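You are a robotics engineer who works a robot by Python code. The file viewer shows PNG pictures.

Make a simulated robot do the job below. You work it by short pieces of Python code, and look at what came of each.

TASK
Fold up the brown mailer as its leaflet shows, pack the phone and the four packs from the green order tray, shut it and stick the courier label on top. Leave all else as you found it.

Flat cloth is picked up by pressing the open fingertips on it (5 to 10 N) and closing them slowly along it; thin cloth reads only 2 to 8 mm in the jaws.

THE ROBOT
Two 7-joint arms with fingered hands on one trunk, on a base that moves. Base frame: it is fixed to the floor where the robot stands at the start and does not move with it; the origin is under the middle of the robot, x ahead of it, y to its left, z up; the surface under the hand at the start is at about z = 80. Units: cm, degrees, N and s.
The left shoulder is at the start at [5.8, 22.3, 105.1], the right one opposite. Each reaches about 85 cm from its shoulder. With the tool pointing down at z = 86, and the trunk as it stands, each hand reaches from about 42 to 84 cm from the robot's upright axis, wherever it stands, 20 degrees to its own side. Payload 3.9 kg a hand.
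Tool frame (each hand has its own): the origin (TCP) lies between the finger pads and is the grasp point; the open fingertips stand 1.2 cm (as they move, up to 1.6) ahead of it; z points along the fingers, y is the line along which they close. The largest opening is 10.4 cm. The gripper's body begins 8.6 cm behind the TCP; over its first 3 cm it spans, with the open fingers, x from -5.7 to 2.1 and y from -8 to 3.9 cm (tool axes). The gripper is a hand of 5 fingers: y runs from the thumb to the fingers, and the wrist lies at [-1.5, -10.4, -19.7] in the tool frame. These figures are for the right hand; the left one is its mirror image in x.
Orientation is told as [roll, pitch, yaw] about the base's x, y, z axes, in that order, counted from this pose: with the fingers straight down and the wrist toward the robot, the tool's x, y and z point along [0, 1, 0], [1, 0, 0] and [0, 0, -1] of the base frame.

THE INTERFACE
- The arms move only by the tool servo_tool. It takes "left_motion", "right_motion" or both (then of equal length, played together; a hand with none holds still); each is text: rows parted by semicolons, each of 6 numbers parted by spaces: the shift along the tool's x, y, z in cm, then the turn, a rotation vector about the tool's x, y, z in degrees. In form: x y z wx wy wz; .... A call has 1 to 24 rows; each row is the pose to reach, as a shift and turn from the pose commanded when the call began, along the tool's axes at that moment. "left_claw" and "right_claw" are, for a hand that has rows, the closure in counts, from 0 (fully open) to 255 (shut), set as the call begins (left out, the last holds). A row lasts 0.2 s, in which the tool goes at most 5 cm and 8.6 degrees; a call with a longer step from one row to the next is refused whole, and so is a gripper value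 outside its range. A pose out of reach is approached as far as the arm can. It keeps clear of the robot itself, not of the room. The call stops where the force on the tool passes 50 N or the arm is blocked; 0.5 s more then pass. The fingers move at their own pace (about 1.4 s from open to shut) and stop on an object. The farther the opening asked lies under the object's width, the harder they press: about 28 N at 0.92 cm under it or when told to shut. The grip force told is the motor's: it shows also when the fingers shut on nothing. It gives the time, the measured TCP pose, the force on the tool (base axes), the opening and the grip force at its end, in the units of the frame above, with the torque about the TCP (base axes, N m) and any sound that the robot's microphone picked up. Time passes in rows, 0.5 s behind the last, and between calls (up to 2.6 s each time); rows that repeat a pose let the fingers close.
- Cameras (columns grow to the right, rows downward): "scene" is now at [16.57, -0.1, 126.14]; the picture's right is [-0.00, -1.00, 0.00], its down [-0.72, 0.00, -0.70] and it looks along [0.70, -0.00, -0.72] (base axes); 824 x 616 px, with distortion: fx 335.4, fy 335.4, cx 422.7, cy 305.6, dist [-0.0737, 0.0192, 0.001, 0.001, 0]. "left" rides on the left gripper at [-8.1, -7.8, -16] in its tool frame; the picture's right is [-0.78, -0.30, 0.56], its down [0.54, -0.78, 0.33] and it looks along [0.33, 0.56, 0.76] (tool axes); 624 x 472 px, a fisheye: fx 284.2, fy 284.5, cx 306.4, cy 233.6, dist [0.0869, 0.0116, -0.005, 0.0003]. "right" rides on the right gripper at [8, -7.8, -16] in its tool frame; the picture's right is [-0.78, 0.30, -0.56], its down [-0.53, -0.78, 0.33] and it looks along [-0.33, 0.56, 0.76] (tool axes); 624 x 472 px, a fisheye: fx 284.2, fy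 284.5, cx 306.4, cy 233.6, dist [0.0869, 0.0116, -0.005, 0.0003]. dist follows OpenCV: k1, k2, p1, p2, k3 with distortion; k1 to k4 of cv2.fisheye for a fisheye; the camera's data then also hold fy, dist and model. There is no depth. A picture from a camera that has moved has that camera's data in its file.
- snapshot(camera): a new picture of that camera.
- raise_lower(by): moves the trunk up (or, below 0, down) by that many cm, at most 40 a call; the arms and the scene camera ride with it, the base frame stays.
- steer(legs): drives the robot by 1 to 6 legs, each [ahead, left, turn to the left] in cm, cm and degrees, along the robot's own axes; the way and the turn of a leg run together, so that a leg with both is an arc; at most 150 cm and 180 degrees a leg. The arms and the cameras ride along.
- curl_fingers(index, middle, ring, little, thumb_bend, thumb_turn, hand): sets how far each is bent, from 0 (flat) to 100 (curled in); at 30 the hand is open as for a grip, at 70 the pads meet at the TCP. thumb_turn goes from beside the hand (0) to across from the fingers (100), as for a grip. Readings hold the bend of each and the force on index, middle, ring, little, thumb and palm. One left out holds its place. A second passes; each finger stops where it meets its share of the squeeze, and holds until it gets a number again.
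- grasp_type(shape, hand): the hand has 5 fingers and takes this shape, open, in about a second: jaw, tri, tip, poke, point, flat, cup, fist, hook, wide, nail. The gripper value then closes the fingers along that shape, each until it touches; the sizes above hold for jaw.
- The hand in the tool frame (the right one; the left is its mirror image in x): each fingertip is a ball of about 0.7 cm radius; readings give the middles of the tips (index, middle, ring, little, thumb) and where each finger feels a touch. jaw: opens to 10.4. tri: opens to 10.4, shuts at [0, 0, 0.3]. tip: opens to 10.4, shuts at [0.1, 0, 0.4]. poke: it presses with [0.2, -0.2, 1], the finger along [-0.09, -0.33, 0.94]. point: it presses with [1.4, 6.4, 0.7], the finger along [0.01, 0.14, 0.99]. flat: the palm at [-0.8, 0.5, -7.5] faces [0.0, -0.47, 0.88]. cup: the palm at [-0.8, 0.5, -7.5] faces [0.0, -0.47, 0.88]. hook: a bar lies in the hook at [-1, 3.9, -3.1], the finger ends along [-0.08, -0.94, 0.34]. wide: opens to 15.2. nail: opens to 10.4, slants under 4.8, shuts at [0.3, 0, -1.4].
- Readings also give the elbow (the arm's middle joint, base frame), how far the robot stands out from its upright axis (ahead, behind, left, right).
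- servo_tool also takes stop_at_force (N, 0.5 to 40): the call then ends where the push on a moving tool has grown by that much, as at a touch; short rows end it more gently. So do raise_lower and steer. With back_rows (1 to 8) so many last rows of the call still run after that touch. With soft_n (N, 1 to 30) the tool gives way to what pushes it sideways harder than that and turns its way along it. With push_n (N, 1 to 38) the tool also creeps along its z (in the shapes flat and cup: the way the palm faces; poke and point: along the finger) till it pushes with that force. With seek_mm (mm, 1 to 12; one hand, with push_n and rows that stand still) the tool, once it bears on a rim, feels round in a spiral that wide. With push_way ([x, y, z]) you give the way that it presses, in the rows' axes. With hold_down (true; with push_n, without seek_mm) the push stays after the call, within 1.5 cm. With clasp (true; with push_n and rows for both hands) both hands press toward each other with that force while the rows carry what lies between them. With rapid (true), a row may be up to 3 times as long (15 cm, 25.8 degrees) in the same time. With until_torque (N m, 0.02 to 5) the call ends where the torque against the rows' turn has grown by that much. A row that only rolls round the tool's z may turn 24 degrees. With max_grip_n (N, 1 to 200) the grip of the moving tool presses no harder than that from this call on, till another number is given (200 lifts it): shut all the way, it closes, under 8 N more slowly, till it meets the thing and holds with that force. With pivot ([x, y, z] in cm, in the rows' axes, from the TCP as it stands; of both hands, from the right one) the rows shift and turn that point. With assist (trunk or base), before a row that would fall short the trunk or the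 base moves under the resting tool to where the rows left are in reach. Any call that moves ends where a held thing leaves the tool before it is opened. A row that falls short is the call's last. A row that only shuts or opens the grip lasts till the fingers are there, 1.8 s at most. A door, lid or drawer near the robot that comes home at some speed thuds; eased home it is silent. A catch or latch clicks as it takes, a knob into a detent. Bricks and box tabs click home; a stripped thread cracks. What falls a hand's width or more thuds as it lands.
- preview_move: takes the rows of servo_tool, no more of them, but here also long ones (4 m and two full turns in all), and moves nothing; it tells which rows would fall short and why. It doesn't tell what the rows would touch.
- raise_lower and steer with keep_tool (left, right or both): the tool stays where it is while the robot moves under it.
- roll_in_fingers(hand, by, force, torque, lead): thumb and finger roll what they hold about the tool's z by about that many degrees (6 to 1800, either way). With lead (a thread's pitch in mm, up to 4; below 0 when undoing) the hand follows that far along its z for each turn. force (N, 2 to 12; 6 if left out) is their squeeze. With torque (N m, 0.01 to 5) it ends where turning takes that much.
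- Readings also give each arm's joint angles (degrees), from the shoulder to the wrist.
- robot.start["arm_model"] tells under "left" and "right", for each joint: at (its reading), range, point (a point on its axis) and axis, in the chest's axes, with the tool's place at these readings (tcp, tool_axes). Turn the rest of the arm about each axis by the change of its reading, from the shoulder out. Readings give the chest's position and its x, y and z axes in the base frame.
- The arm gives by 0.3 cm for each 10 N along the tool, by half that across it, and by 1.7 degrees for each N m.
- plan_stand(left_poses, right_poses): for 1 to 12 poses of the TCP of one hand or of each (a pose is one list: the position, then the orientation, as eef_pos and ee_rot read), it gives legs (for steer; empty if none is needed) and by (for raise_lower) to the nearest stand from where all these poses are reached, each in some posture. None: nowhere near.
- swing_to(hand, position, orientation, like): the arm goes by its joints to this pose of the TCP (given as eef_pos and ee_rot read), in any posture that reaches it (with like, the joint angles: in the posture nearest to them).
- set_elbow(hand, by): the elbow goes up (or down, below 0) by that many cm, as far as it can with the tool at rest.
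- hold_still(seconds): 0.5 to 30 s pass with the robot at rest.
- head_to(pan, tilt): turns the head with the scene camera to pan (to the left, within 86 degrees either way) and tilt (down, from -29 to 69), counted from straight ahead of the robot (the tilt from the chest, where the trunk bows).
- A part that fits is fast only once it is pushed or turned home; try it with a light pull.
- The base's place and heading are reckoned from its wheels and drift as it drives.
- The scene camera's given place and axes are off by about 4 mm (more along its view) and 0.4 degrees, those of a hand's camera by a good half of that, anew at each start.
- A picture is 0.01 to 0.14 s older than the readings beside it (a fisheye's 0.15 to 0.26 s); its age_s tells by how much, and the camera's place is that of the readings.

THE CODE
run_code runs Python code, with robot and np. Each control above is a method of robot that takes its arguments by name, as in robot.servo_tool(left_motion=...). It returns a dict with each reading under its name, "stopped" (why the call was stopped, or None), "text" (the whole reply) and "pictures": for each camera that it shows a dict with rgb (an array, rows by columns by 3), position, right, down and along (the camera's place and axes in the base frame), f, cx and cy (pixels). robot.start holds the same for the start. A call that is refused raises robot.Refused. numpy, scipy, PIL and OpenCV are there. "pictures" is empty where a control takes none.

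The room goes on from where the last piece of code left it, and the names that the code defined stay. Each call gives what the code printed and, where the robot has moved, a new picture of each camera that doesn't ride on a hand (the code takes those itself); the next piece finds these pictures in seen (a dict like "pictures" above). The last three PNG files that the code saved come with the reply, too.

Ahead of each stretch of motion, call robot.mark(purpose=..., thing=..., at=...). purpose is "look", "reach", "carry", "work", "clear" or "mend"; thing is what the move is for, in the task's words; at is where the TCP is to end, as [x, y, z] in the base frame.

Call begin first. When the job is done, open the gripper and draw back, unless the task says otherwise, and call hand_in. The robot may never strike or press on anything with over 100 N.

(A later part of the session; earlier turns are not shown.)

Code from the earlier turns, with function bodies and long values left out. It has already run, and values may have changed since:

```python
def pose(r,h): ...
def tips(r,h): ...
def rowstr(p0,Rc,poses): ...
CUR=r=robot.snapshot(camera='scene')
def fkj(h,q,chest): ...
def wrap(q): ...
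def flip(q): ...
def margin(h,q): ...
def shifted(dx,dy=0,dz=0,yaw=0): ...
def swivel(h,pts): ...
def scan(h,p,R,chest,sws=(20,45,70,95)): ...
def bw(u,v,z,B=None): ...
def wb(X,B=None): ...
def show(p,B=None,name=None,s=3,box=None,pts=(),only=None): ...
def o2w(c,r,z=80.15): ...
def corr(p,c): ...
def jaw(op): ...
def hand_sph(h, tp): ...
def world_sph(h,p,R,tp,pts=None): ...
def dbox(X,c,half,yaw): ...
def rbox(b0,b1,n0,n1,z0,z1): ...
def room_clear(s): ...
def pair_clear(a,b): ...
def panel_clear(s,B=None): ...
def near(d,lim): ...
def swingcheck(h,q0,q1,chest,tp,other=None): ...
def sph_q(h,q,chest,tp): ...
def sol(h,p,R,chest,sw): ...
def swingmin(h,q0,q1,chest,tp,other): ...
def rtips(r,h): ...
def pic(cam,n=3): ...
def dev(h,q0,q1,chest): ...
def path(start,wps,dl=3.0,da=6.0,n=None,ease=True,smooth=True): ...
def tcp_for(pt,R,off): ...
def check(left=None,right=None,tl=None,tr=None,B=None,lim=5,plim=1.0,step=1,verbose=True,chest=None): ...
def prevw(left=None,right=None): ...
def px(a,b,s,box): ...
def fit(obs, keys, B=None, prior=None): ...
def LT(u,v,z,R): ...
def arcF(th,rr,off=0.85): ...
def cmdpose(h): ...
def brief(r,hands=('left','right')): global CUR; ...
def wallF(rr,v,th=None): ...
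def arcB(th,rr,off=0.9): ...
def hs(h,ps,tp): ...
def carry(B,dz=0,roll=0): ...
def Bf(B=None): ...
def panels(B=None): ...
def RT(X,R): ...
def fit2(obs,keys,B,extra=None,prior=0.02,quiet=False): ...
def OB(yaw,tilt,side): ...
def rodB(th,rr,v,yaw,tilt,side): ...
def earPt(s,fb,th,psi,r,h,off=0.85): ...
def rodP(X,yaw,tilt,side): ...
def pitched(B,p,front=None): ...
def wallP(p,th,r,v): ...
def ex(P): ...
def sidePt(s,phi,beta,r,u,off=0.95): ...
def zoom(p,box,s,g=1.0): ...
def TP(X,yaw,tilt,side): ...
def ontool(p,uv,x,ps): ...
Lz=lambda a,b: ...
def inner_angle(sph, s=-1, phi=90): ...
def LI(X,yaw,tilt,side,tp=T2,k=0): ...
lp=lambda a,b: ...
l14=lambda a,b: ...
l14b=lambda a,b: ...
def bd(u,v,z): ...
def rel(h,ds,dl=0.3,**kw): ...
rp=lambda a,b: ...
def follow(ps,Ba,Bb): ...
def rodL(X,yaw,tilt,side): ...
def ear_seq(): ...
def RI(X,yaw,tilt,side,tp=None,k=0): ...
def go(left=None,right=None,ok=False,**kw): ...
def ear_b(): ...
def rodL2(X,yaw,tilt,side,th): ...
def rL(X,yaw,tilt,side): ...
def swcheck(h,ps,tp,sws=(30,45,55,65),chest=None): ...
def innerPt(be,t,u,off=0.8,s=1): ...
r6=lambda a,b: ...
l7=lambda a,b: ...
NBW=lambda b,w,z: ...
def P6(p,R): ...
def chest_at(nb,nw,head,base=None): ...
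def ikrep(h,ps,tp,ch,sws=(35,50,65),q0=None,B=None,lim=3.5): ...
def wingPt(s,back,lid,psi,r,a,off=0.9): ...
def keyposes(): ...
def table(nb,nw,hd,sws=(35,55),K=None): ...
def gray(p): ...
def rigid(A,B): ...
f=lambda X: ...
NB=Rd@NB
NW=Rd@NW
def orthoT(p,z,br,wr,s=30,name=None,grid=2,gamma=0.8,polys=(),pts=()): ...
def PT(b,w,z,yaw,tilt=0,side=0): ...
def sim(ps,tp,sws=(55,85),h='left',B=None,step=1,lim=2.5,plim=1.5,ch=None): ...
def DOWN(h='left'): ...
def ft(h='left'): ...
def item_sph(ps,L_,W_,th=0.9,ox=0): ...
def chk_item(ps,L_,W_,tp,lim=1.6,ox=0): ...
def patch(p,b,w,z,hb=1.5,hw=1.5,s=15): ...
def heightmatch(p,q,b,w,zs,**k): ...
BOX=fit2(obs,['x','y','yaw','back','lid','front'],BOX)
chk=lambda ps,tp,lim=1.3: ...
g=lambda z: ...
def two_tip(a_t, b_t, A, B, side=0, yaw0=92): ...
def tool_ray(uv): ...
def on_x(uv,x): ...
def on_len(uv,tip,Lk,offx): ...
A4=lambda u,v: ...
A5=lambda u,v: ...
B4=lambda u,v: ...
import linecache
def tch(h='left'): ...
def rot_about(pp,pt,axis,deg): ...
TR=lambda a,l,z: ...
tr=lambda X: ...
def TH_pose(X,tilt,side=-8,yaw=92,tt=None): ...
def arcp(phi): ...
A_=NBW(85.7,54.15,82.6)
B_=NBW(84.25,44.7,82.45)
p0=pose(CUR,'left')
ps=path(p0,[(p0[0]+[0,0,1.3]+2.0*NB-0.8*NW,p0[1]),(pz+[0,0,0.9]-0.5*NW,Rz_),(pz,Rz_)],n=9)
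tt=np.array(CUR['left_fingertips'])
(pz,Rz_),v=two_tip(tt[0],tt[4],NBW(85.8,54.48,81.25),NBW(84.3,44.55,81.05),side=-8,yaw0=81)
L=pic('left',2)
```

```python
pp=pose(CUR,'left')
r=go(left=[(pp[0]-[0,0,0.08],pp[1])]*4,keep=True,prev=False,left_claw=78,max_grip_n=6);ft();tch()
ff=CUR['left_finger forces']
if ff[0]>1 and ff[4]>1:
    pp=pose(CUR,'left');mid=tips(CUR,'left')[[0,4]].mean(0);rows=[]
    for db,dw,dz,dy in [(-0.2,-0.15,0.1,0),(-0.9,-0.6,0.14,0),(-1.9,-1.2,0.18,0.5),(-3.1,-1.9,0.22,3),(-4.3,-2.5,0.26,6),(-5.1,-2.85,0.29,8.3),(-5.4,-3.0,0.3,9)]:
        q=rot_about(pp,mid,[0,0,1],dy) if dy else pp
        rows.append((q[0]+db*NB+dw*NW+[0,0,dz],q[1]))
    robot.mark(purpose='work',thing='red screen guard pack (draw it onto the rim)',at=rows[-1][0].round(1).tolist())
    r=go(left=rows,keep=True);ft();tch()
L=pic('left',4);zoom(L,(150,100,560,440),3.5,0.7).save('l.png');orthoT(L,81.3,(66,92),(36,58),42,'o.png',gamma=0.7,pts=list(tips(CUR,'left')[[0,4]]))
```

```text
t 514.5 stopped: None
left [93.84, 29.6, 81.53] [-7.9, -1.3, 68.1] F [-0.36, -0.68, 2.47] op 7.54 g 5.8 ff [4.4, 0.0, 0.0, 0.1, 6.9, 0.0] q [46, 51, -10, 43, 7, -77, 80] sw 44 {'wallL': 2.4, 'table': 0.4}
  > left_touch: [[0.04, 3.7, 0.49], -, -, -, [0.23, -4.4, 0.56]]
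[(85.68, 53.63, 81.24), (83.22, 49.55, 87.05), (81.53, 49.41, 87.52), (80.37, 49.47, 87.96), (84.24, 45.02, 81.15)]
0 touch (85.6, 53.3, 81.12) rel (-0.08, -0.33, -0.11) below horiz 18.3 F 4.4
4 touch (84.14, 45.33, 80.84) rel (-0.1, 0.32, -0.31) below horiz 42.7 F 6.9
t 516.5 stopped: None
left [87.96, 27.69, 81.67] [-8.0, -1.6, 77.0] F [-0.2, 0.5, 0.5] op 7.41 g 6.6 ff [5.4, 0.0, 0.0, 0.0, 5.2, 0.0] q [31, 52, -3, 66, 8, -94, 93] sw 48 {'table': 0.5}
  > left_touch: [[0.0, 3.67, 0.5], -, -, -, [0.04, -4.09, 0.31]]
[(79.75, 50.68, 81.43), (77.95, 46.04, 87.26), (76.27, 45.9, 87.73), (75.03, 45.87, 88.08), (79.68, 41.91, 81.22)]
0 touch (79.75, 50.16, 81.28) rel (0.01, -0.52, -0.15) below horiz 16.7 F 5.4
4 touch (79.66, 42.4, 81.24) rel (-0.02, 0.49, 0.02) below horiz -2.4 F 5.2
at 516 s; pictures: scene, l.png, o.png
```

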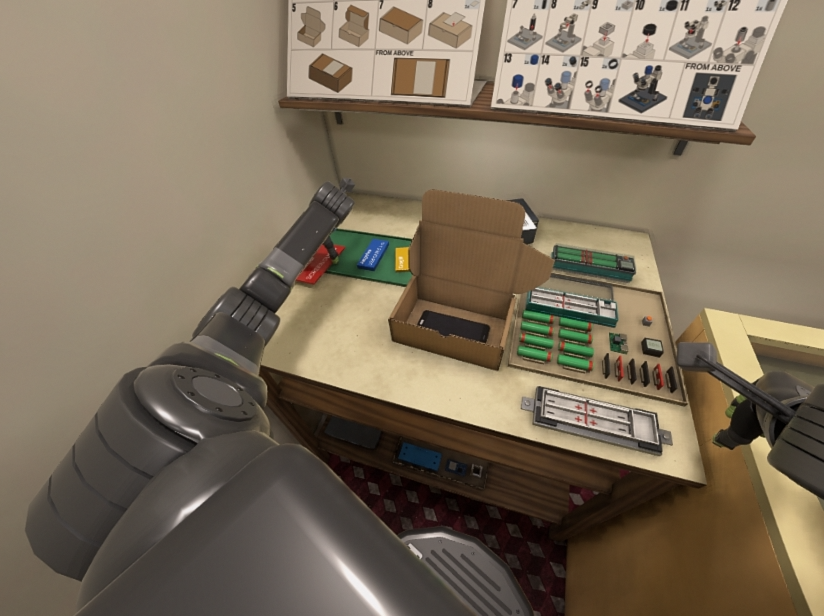

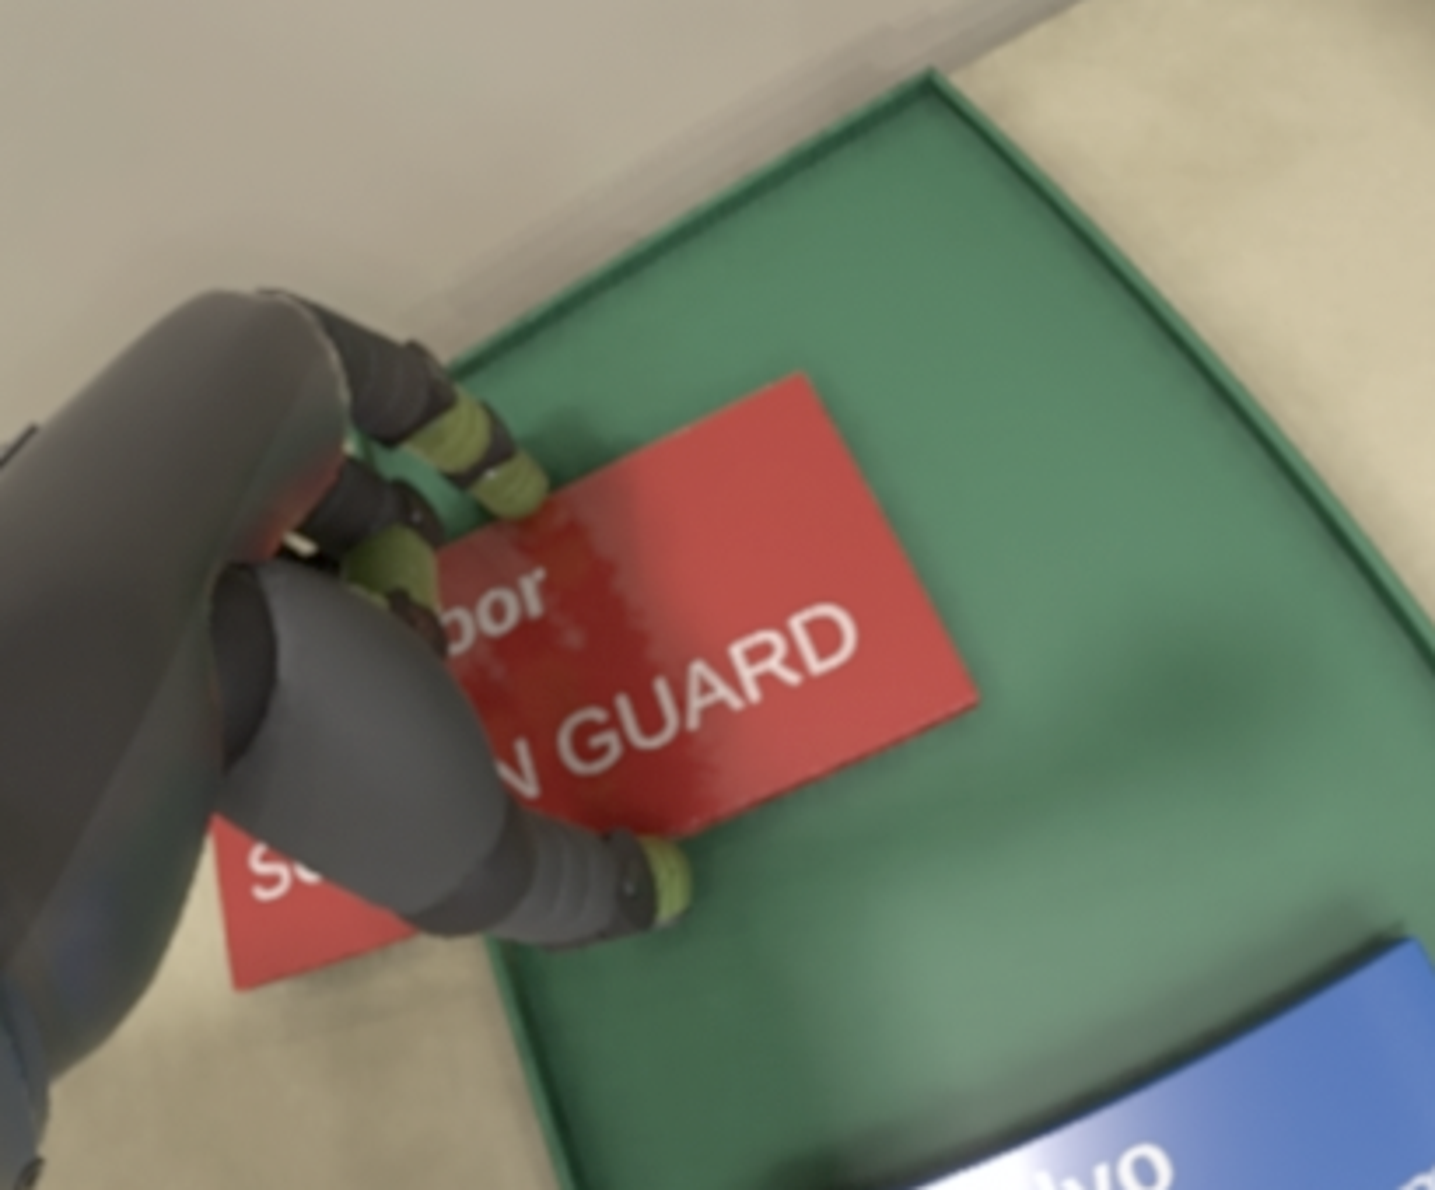

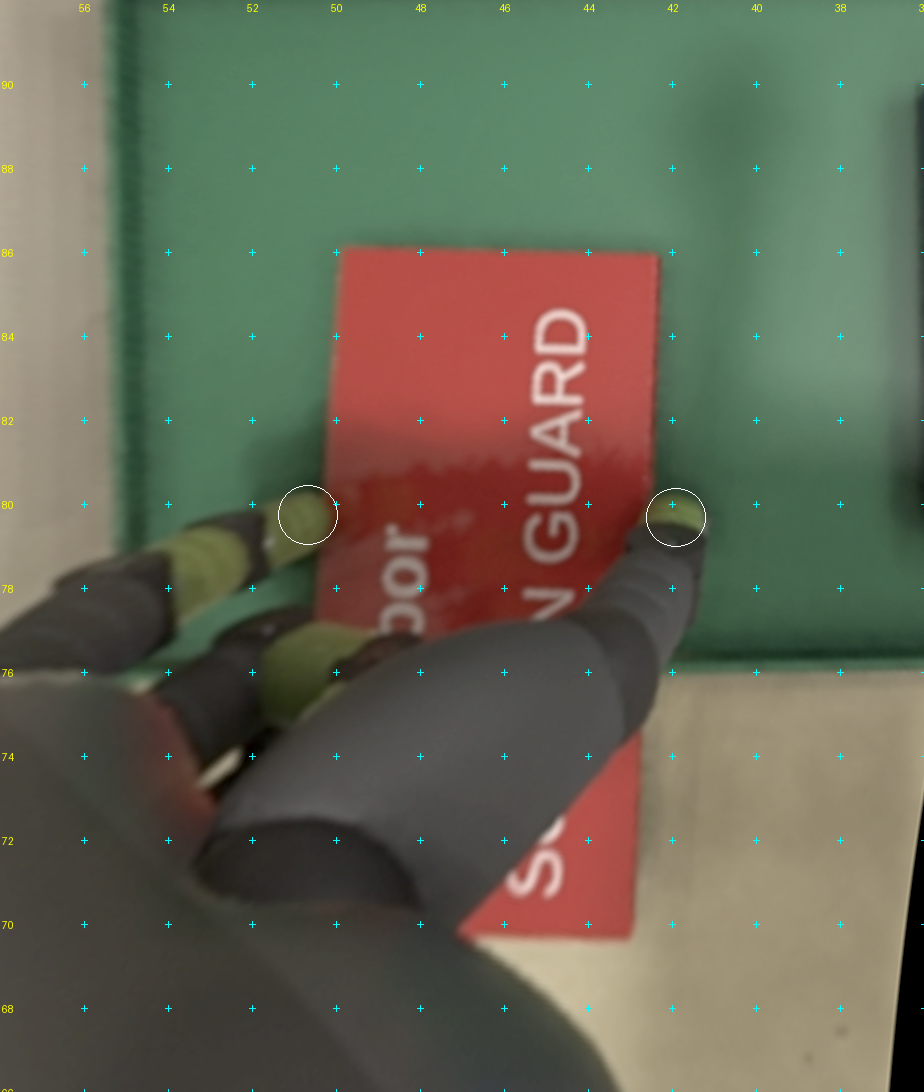

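```python
pp=pose(CUR,'left')
robot.mark(purpose='reach',thing='red screen guard pack',at=NBW(78.3,46.45,81.55).round(1).tolist())
pg=PT(78.3,46.45,83.9,87.5,1.8,0)
r=go(left=[pp,pp]+path(pp,[(pp[0]+[0,0,1.0],pp[1]),pg],n=5),left_claw=40,keep=True)
r=robot.grasp_type(shape='tri',hand='left')
r=go(left=path(pg,[PT(78.3,46.45,82.5,87.5,1.8,0)],n=4),left_claw=42,keep=True);ft();print(CUR['left_fingertips'])
L=pic('left',4);zoom(L,(150,100,560,440),3.5,0.7).save('l.png');orthoT(L,81.3,(66,92),(36,58),42,'o.png',gamma=0.7,pts=list(tips(CUR,'left')[[0,1,4]]))
```

```text
t 519.1 stopped: None
left [86.54, 28.04, 83.99] [0.0, -1.8, 74.9] F [0.8, -0.6, -0.2] op 8.68 g 0.1 ff [0.0, 0.0, 0.0, 0.0, 0.0, 0.1] q [35, 53, -6, 65, 9, -101, 86] sw 48 {'table': 2.7}
t 521.4 stopped: None
left [86.7, 28.07, 82.47] [-0.1, -1.8, 74.9] F [0.3, 0.2, 0.4] op 8.75 g 0.0 ff [0.1, 0.0, 0.0, 0.0, 0.1, 0.0] q [35, 52, -6, 63, 8, -99, 86] sw 48 {'table': 1.2}
[(79.43, 51.5, 82.08), (77.72, 51.49, 82.21), (75.79, 45.78, 88.24), (74.71, 45.71, 88.84), (78.15, 42.09, 81.96)]
[[-0.87, 4.96, 0.55], [0.84, 4.88, 0.41], [2.52, -0.71, -5.8], [3.6, -0.8, -6.4], [0.03, -4.5, 0.37]]
at 521 s; pictures: scene, l.png, o.png
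```

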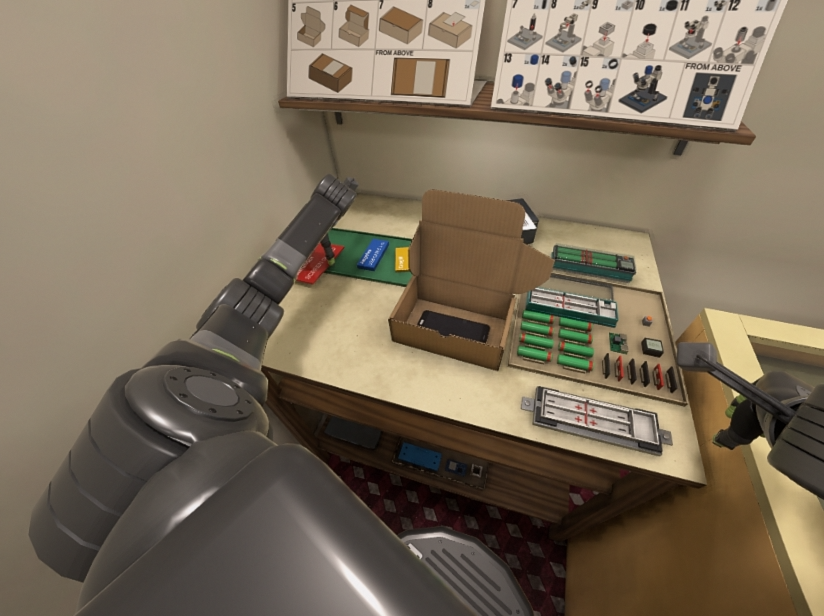

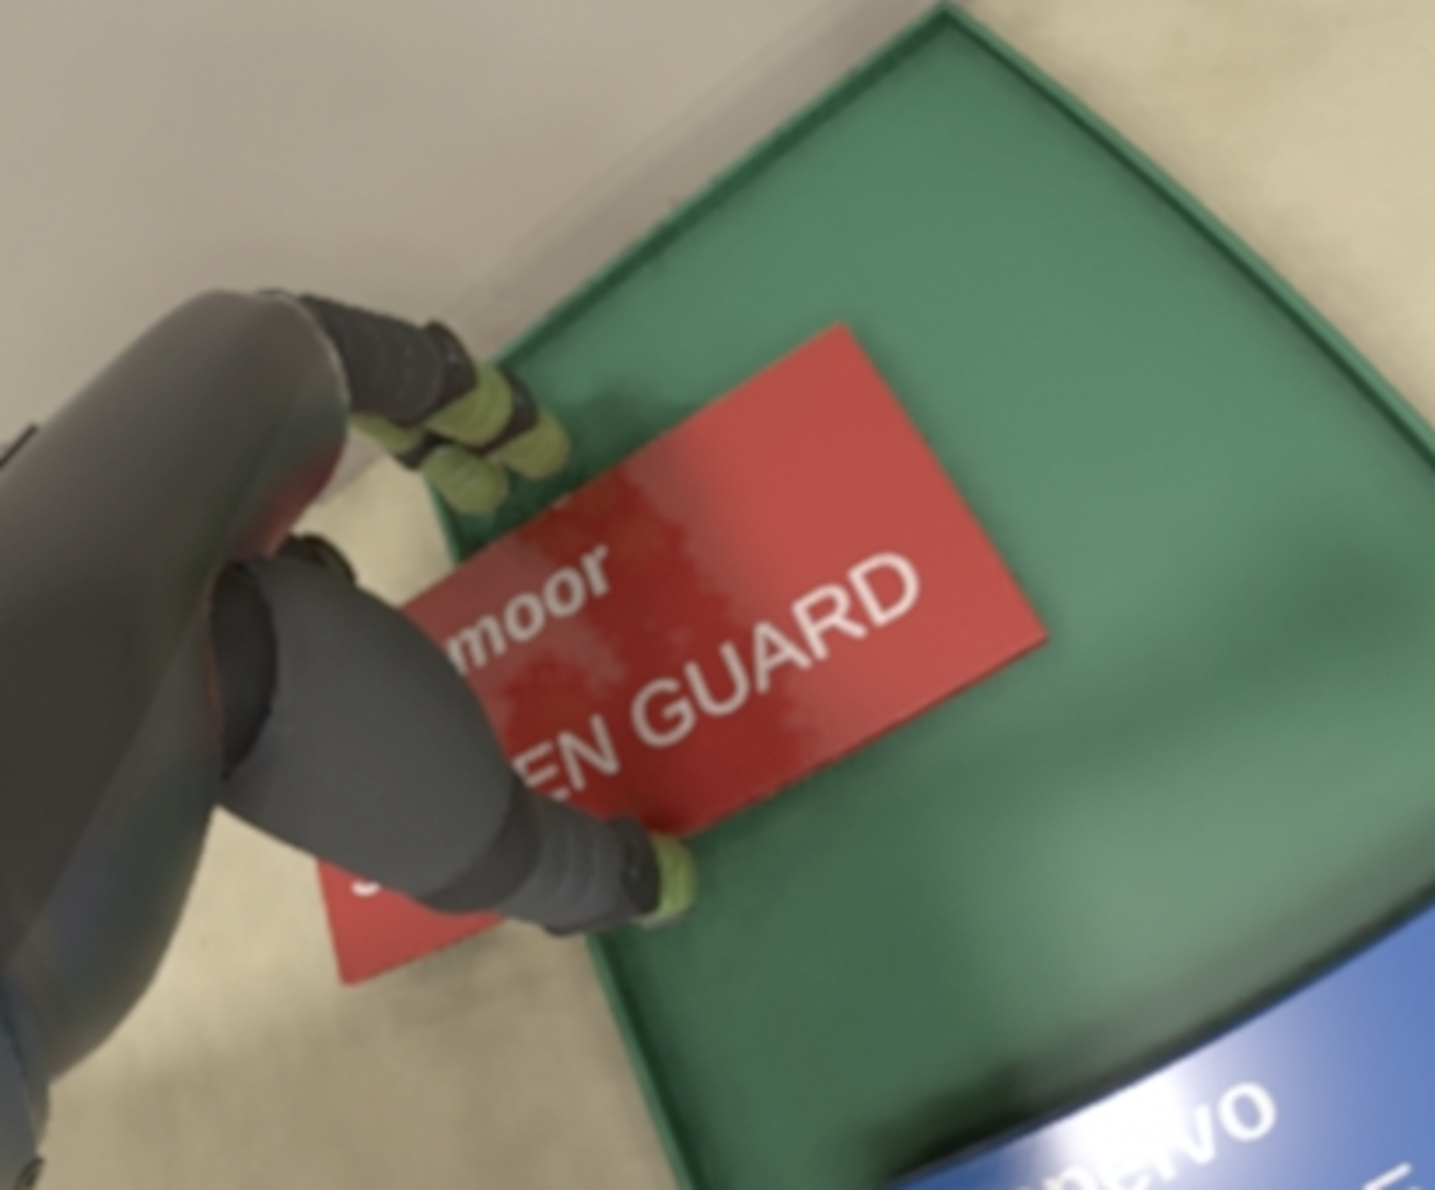

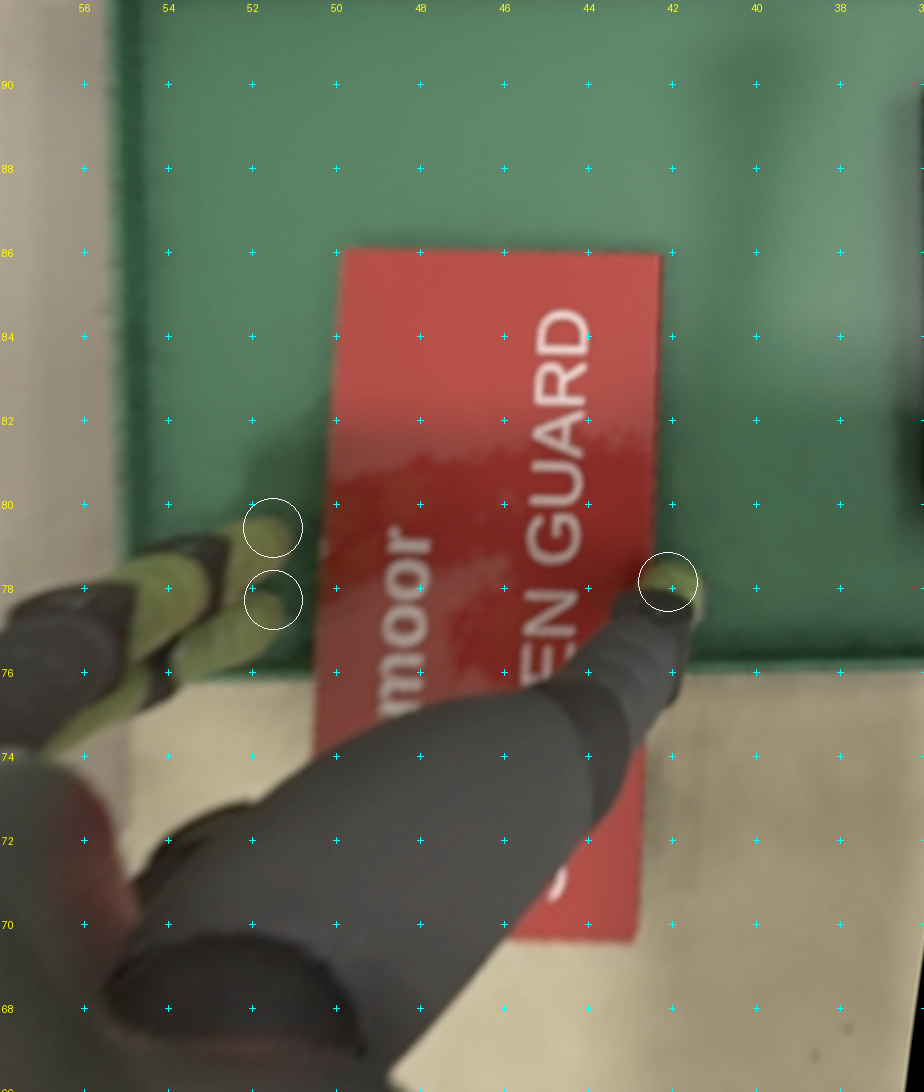

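```python
r=go(left=path(pose(CUR,'left'),[PT(78.15,46.15,82.1,87.7,1.8,0)],n=3));ft();print(CUR['left_fingertips'])
r=go(left=path(pose(CUR,'left'),[PT(78.15,46.2,81.1,87.7,1.8,0)],n=6,ease=False),stop_at_force=3.0);ft();tch()
pp=pose(CUR,'left')
r=go(left=[pp]*2,keep=True,prev=False,push_n=3,push_way=DOWN());ft();tch()
pp=pose(CUR,'left')
r=go(left=[pp]*4,keep=True,prev=False,left_claw=82,max_grip_n=10);ft();tch()
L=pic('left',2);zoom(L,(150,100,560,440),3.5,0.7).save('l.png')
```

```text
t 522.4 stopped: None
left [86.58, 27.62, 81.97] [0.0, -1.8, 74.9] F [0.5, -0.3, 0.5] op 8.98 g 0.1 ff [0.1, 0.0, 0.1, 0.0, 0.0, 0.0] q [34, 52, -6, 63, 8, -99, 87] sw 48 {'table': 0.7}
[(79.42, 51.1, 81.61), (77.67, 51.23, 81.73), (75.81, 45.25, 87.5), (74.73, 45.19, 88.16), (78.12, 41.05, 81.49)]
[[-0.88, 5.02, 0.52], [0.88, 5.08, 0.4], [2.49, -0.78, -5.56], [3.57, -0.86, -6.22], [0.02, -5.07, 0.32]]
t 524.2 stopped: stopped in row 6 (left hand): the force on the tool changed by as much as was asked; the commanded pose now lies on the row's line, as far along as the tool got
left [86.34, 27.78, 81.46] [0.1, -1.6, 74.9] F [1.1, -0.5, -0.5] op 8.88 g 0.0 ff [0.2, 0.1, 0.1, 0.0, 0.7, 0.1] q [34, 52, -6, 63, 8, -98, 87] sw 48 {'table': 0.2}
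  > left_touch: [-, -, -, -, [0.05, -5.15, 0.97]]
[(79.22, 51.17, 81.28), (77.4, 51.33, 81.2), (75.55, 45.37, 87.0), (74.47, 45.32, 87.66), (77.85, 41.15, 81.0)]
4 touch (77.81, 41.09, 80.35) rel (-0.03, -0.06, -0.65) below horiz 83.9 F 0.7
t 524.9 stopped: None
left [86.34, 27.81, 81.44] [0.0, -1.6, 74.9] F [-0.26, 0.23, 1.94] op 8.85 g 0.0 ff [0.1, 0.0, 0.0, 0.0, 2.5, 0.1] q [34, 52, -6, 63, 8, -98, 87] sw 48 {'table': 0.3}
  > left_touch: [-, -, -, -, [-0.23, -5.78, 1.02]]
[(79.22, 51.2, 81.26), (77.39, 51.36, 81.18), (75.54, 45.4, 86.98), (74.45, 45.35, 87.63), (77.78, 41.1, 81.06)]
4 touch (78.06, 40.48, 80.26) rel (0.29, -0.62, -0.8) below horiz 49.4 F 2.5
t 527.1 stopped: None
left [86.35, 27.71, 81.47] [-0.1, -1.4, 74.8] F [-0.58, -1.35, 3.32] op 7.3 g 8.8 ff [2.5, 4.6, 0.1, 0.1, 11.1, 0.0] q [34, 52, -6, 63, 8, -98, 87] sw 48 {'table': 0.3}
  > left_touch: [[-0.87, 3.7, 0.42], [0.76, 3.61, 0.43], -, -, [-0.1, -4.64, 0.62]]
[(79.15, 50.27, 81.17), (77.37, 50.24, 81.22), (75.59, 45.49, 87.85), (74.4, 45.43, 88.43), (77.88, 41.41, 81.09)]
0 touch (79.12, 49.81, 81.14) rel (-0.03, -0.46, -0.03) below horiz 3.9 F 2.5
1 touch (77.49, 49.79, 81.13) rel (0.12, -0.45, -0.09) below horiz 10.9 F 4.6
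4 touch (78.0, 41.52, 80.74) rel (0.13, 0.1, -0.36) below horiz 65.6 F 11.1
at 527 s; pictures: scene, l.png
```

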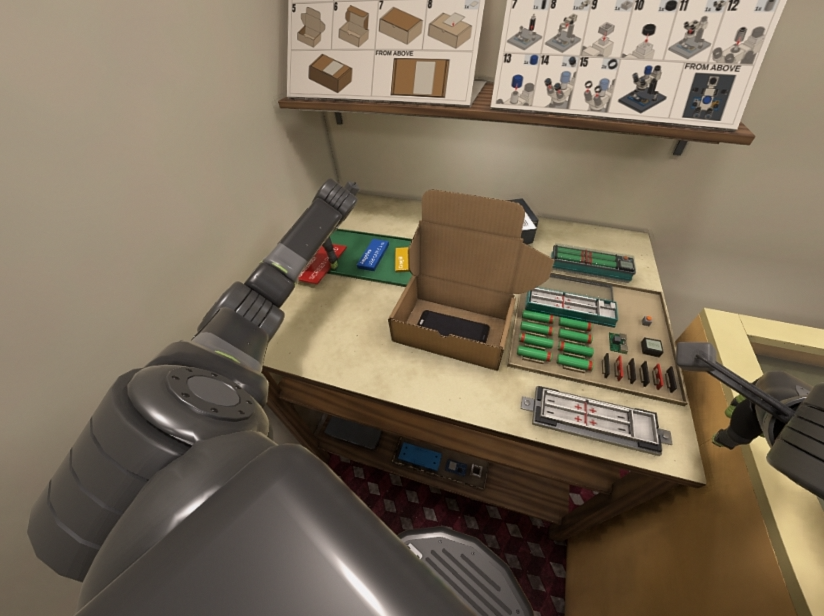

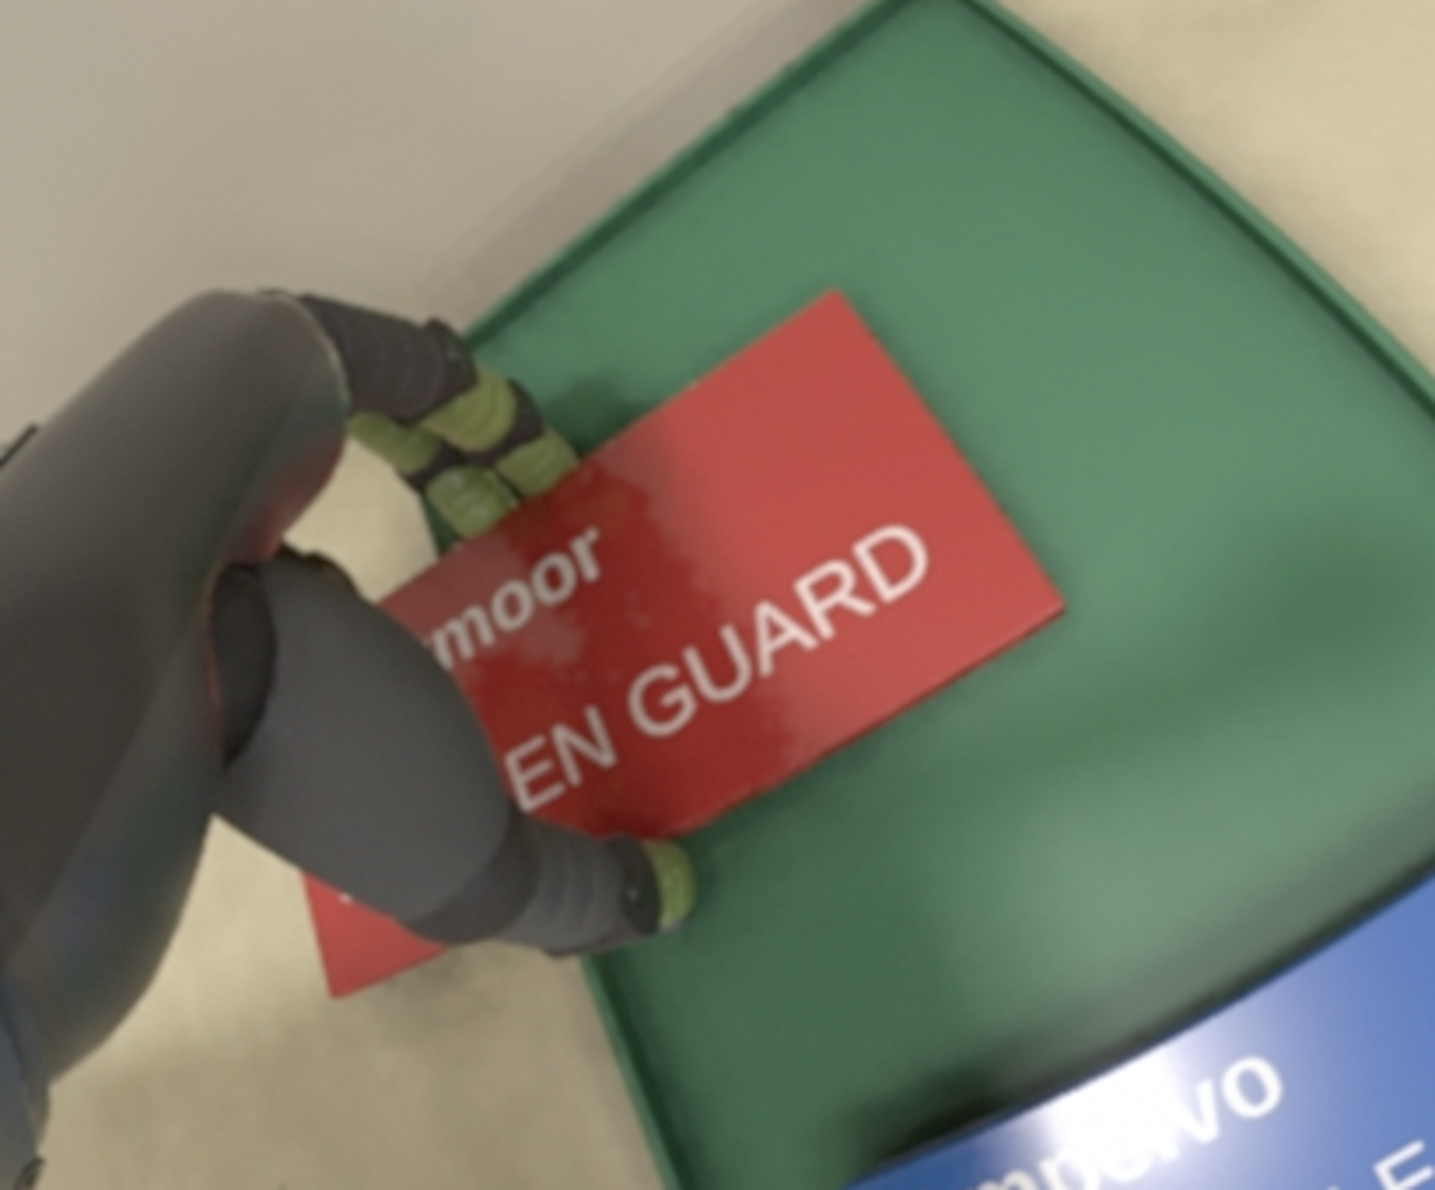

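```python
ks=sorted([k for k in linecache.cache.keys() if k.startswith('code') and k[4:].isdigit()],key=lambda k:int(k[4:]))
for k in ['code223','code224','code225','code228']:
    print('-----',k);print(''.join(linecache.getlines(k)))
p0=pose(CUR,'left');tpL=rtips(CUR,'left')
print(f(bw(0,0,0)),f(bw(-3.6,19.8,9.3)))
W1=[PT(78,46,84,87.7,1.8,0),PT(73,42,85,70,1,0),PT(66,35,86.5,25,0,0),TP((-3.0,23,8.3),2,-1,0),TP((-3.6,19.8,9.3),0,-2,0)]
L1_=path(p0,W1,n=22)
sim(L1_,tpL,sws=(55,85),step=2,plim=2)
chk_item(L1_,16,7.8,tpL)
print(robot.preview_move(left_motion=rowstr(*p0,L1_))['text'][:200])
```

```text
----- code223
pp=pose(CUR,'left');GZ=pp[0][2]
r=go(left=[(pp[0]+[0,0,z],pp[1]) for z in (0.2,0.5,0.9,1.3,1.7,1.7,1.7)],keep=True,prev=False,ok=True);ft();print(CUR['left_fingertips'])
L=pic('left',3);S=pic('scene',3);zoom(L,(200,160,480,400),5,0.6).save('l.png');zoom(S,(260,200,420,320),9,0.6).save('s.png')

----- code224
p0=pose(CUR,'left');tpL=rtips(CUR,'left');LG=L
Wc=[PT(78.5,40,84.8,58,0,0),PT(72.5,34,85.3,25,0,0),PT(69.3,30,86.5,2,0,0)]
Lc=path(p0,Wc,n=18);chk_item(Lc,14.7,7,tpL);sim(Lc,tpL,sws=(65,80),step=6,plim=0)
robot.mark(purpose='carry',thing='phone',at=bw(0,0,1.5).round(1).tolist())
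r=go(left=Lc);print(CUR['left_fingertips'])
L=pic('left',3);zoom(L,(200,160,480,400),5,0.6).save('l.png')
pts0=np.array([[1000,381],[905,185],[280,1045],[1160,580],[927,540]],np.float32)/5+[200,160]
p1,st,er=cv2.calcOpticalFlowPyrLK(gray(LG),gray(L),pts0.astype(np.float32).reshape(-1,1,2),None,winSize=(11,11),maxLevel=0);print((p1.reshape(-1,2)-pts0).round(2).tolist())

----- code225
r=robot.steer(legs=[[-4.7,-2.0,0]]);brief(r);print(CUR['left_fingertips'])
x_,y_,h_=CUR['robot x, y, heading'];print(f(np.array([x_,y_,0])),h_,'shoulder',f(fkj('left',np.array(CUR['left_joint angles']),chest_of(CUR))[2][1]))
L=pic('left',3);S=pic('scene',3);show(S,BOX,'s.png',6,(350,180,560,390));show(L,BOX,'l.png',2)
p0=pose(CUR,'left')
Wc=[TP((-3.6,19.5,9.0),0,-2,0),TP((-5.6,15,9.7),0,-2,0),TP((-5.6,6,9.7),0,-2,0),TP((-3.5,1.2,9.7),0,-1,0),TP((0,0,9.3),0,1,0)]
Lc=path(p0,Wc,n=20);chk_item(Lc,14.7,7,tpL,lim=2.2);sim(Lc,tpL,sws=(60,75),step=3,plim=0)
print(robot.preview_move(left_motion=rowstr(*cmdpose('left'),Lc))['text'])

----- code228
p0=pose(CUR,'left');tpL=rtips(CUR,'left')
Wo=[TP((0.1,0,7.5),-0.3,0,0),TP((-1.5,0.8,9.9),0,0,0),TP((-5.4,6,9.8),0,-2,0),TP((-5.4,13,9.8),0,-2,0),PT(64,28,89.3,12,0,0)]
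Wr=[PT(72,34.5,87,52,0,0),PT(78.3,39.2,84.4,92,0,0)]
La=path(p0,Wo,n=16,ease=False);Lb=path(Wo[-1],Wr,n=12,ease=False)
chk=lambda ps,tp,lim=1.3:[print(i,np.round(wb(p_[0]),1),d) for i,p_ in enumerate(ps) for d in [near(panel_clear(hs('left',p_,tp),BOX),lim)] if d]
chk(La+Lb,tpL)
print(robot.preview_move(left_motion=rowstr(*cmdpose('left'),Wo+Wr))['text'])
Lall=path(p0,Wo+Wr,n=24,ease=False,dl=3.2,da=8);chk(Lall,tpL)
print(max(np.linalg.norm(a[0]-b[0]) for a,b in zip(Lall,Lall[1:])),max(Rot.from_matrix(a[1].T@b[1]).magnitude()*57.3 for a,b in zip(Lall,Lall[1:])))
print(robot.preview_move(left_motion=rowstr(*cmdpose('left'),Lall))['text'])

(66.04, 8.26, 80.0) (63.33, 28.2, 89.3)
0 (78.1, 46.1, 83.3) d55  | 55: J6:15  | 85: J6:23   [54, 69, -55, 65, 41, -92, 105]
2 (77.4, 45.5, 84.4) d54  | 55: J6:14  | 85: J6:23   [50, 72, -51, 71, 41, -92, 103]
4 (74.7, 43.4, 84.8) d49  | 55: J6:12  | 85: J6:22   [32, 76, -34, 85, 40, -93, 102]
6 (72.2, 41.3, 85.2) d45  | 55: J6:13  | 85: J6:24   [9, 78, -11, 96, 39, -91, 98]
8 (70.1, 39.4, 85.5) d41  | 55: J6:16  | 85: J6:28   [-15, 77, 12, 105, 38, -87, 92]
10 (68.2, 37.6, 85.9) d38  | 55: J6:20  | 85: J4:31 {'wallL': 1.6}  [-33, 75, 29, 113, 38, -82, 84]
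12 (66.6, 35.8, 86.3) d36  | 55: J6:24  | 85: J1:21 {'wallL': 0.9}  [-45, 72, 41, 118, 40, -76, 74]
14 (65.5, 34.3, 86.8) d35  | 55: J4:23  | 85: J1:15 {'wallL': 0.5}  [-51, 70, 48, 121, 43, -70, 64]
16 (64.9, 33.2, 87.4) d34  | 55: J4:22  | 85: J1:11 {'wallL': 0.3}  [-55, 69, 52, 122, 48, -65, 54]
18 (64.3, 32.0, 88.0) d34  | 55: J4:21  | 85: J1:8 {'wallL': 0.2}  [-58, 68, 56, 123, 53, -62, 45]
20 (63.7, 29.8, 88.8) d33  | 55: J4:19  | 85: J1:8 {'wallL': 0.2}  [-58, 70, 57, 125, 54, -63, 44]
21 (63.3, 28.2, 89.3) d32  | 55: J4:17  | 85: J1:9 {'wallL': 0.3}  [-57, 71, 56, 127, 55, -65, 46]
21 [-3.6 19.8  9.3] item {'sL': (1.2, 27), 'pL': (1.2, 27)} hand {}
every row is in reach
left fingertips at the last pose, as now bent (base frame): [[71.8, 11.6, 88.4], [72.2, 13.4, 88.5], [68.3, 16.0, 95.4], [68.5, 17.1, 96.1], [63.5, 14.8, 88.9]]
at 527 s; pictures: scene
```

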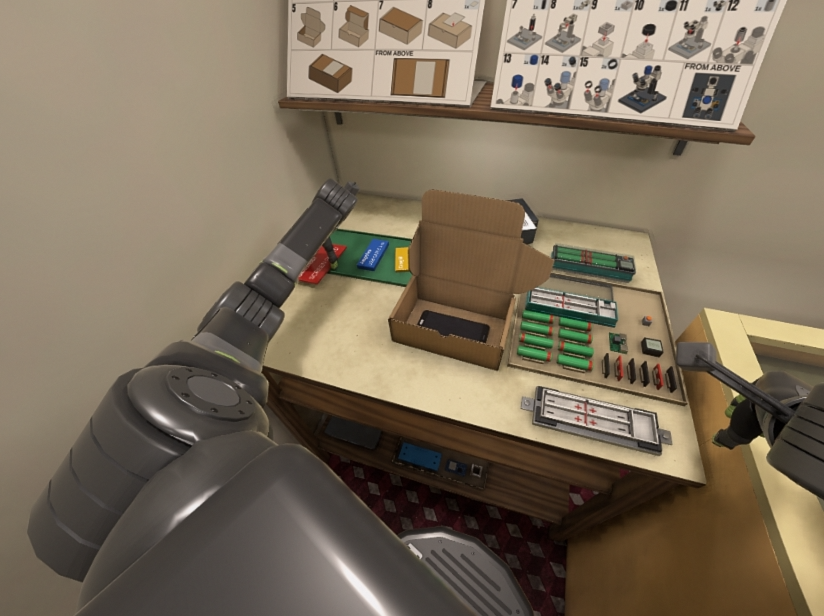

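```python
pp=pose(CUR,'left')
robot.mark(purpose='carry',thing='red screen guard pack',at=bw(0.2,0,2.0).round(1).tolist())
r=go(left=[(pp[0]+[0,0,z],pp[1]) for z in (0.25,0.6,1.1,1.6,1.9,1.9)],keep=True,prev=False,ok=True);ft();tch();print(CUR['left_fingertips'])
LG=pic('left',2);zoom(LG,(150,100,560,440),3.5,0.7).save('l.png')
```

```text
t 528.8 stopped: None
left [86.31, 27.83, 83.17] [0.0, -1.9, 75.0] F [0.2, -0.3, 0.0] op 7.26 g 8.9 ff [3.4, 5.5, 0.0, 0.1, 8.9, 0.0] q [34, 53, -5, 65, 8, -100, 86] sw 48 {'table': 1.9}
  > left_touch: [[-0.85, 3.81, 0.36], [0.8, 3.73, 0.39], -, -, [-0.01, -4.13, 0.28]]
[(78.99, 50.54, 82.93), (77.35, 50.49, 82.87), (75.51, 45.75, 89.74), (74.27, 45.67, 90.22), (77.89, 41.56, 82.64)]
0 touch (79.03, 50.03, 82.94) rel (0.04, -0.5, 0.0) below horiz -0.4 F 3.4
1 touch (77.38, 50.02, 82.9) rel (0.02, -0.47, 0.03) below horiz -4.2 F 5.5
4 touch (77.88, 42.13, 82.75) rel (-0.01, 0.57, 0.11) below horiz -10.9 F 8.9
[[-0.79, 4.31, 0.38], [0.84, 4.2, 0.44], [2.5, -0.38, -6.59], [3.73, -0.49, -7.07], [-0.04, -4.7, 0.37]]
at 529 s; pictures: scene, l.png
```

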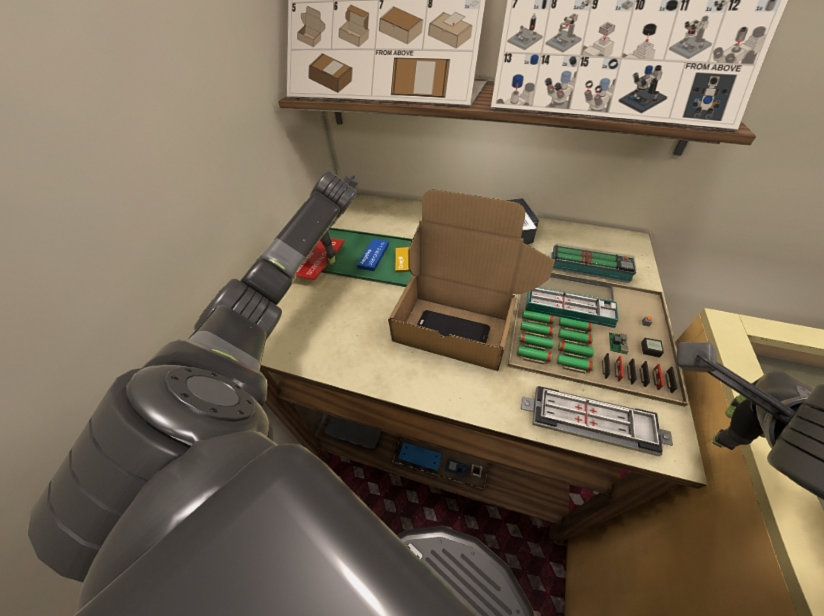

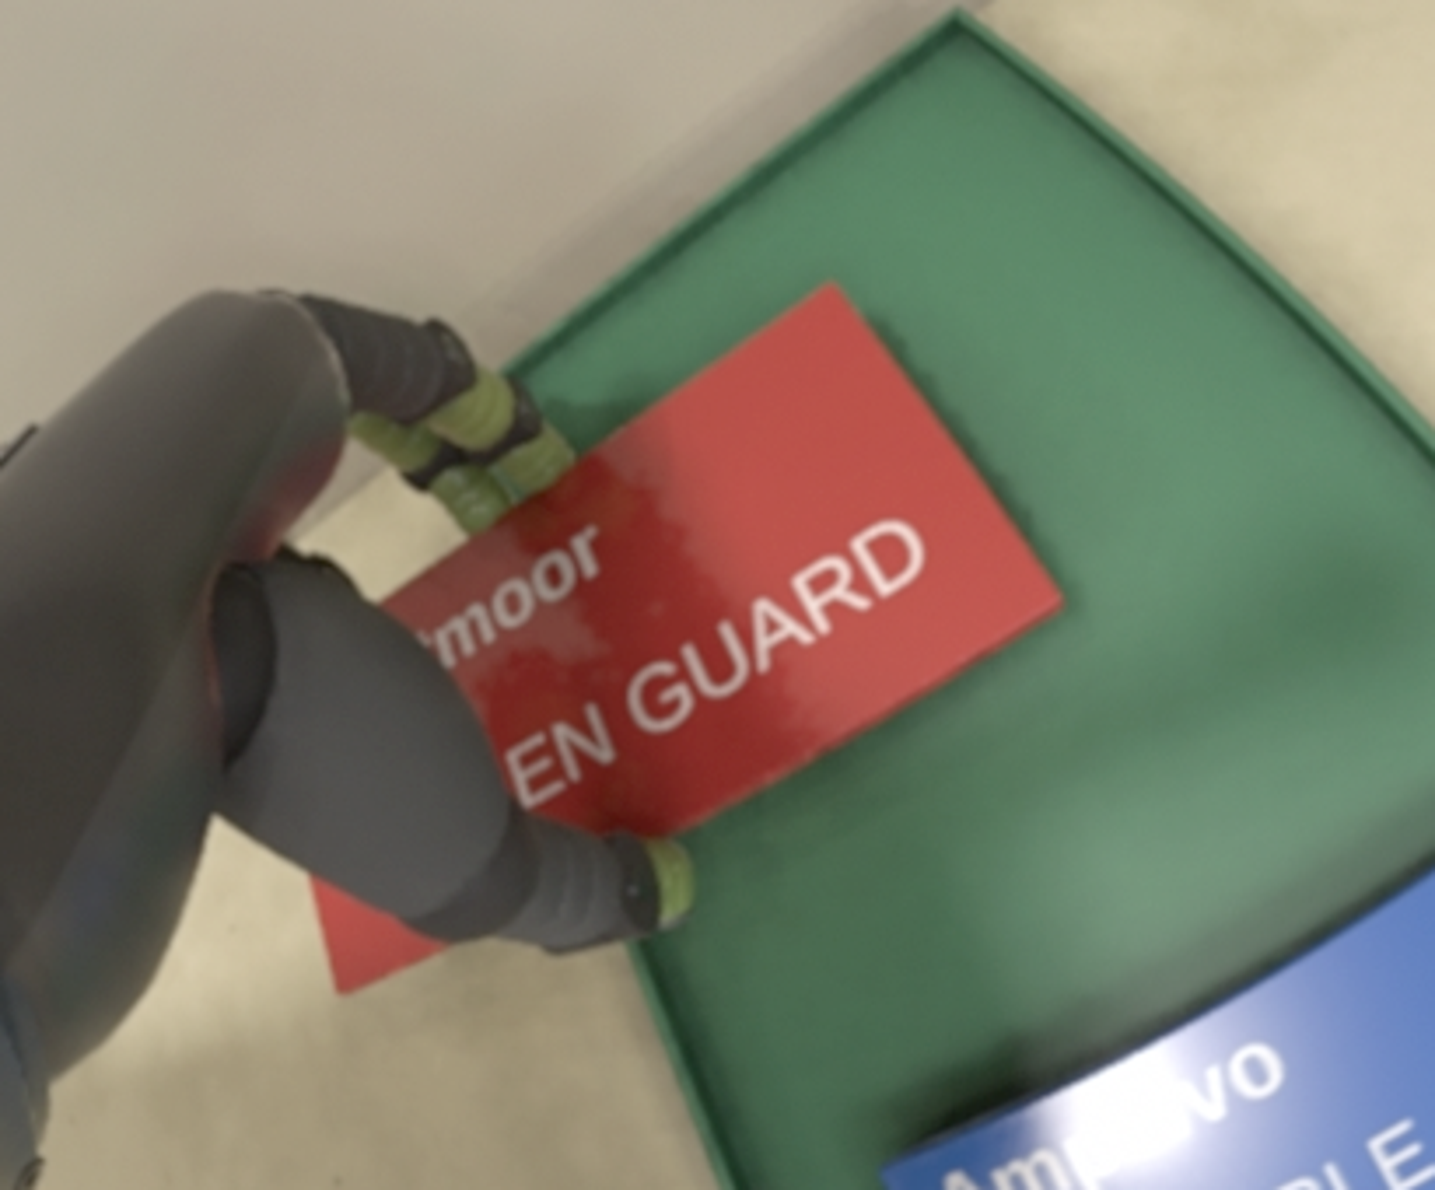

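```python
p0=pose(CUR,'left');tpL=rtips(CUR,'left')
W1=[PT(73.5,42,84.8,68,1,-1),PT(68,35.5,86.5,27,0,-2),TP((-2.4,23,8.5),2,-1,-3)]
L1_=path(p0,W1,n=18);chk_item(L1_,16,7.8,tpL)
W2=[TP((-3.6,19.8,9.5),0,-2,-3),TP((-5.7,15,10),0,-2,-3),TP((-5.7,6,10),0,-2,-2),TP((-3.5,1.2,10),0,-1,-2),TP((0.1,0,9.3),-0.3,0,-2)]
L2_=path(L1_[-1],W2,n=20);chk_item(L2_,16,7.8,tpL)
r=go(left=L1_);tch();assert CUR['left_finger forces'][4]>5
L=pic('left',1);zoom(L,(150,100,560,440),3.5,0.7).save('o.png')
r=go(left=path(pose(CUR,'left'),W2,n=20));tch();print(np.round(wb(pose(CUR,'left')[0]),2),CUR['left_fingertips'])
L=pic('left',3);S=pic('scene',3);show(S,BOX,'s.png',5,(330,150,580,390));show(L,BOX,'l.png',2)
```

```text
8 [-6.1 12.2 10. ] item {'sL': (1.5, 37), 'pL': (1.5, 37)} hand {}
9 [-6.2 10.4 10. ] item {'sL': (1.5, 39), 'pL': (1.5, 39), 'iL': (1.5, 39)} hand {'sL': (1.5, 7), 'pL': (1.5, 7)}
10 [-6.1  8.5 10. ] item {'sL': (1.4, 43), 'pL': (1.4, 43), 'iL': (1.4, 41)} hand {}
11 [-5.9  6.7 10. ] item {'sL': (1.3, 45), 'pL': (1.3, 45), 'iL': (1.4, 45)} hand {}
12 [-5.4  5.1 10. ] item {'sL': (1.3, 47), 'pL': (1.3, 47), 'iL': (1.3, 47)} hand {}
13 [-4.8  3.5 10. ] item {'sL': (1.4, 51), 'pL': (1.3, 49), 'iL': (1.3, 49)} hand {}
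14 [-4.1  2.2 10. ] item {'front': (1.5, 74), 'sL': (1.4, 51), 'pL': (1.2, 51), 'iL': (1.2, 51)} hand {}
15 [-3.5  1.3 10. ] item {'front': (1.4, 74), 'pL': (1.5, 51), 'iL': (1.5, 51)} hand {}
16 [-2.8  0.7  9.9] item {'front': (1.4, 50)} hand {}
17 [-1.9  0.3  9.7] item {'front': (1.3, 50)} hand {'front': (1.5, 28)}
18 [-0.9  0.1  9.5] item {} hand {'front': (1.4, 28)}
19 [ 0.1 -0.   9.3] item {'wingL': (1.5, 25)} hand {}
t 533.7 stopped: None
left [69.97, 16.42, 88.73] [-3.2, 1.1, -13.9] F [0.2, 0.0, 0.2] op 7.31 g 6.7 ff [2.6, 4.4, 0.0, 0.0, 7.0, 0.1] q [-26, 54, 43, 121, 53, -78, 26] sw 60 {}
  > left_touch: [[-0.94, 3.79, 0.38], [0.97, 3.64, 0.41], -, -, [-0.02, -4.16, 0.32]]
0 touch (68.38, 30.47, 88.33) rel (-0.52, -0.14, 0.02) below horiz -1.9 F 2.6
1 touch (68.27, 32.38, 88.2) rel (-0.54, 0.01, -0.03) below horiz 3.1 F 4.4
4 touch (60.45, 31.55, 88.49) rel (0.54, 0.01, 0.04) below horiz -4.1 F 7.0
t 538.9 stopped: None
left [66.37, -6.57, 89.13] [-2.2, 0.0, -15.2] F [-0.6, -0.2, 0.2] op 7.57 g 9.6 ff [3.3, 5.5, 0.0, 0.0, 9.1, 0.0] q [30, 52, -24, 126, 32, -96, 59] sw 57 {}
  > left_touch: [[-0.92, 3.85, 0.44], [0.86, 3.73, 0.41], -, -, [0.17, -4.18, 0.27]]
0 touch (70.0, 7.18, 88.73) rel (-0.45, -0.18, 0.07) below horiz -8.0 F 3.3
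1 touch (69.96, 8.97, 88.69) rel (-0.45, -0.09, -0.04) below horiz 4.4 F 5.5
4 touch (62.02, 8.62, 88.85) rel (0.53, 0.19, 0.09) below horiz -9.3 F 9.1
[0.15 0.03 9.13] [[-0.72, 4.29, 0.5], [0.97, 4.18, 0.37], [2.5, -0.38, -6.59], [3.73, -0.49, -7.07], [-0.04, -4.7, 0.37]]
at 539 s; pictures: scene, o.png, s.png, l.png
```

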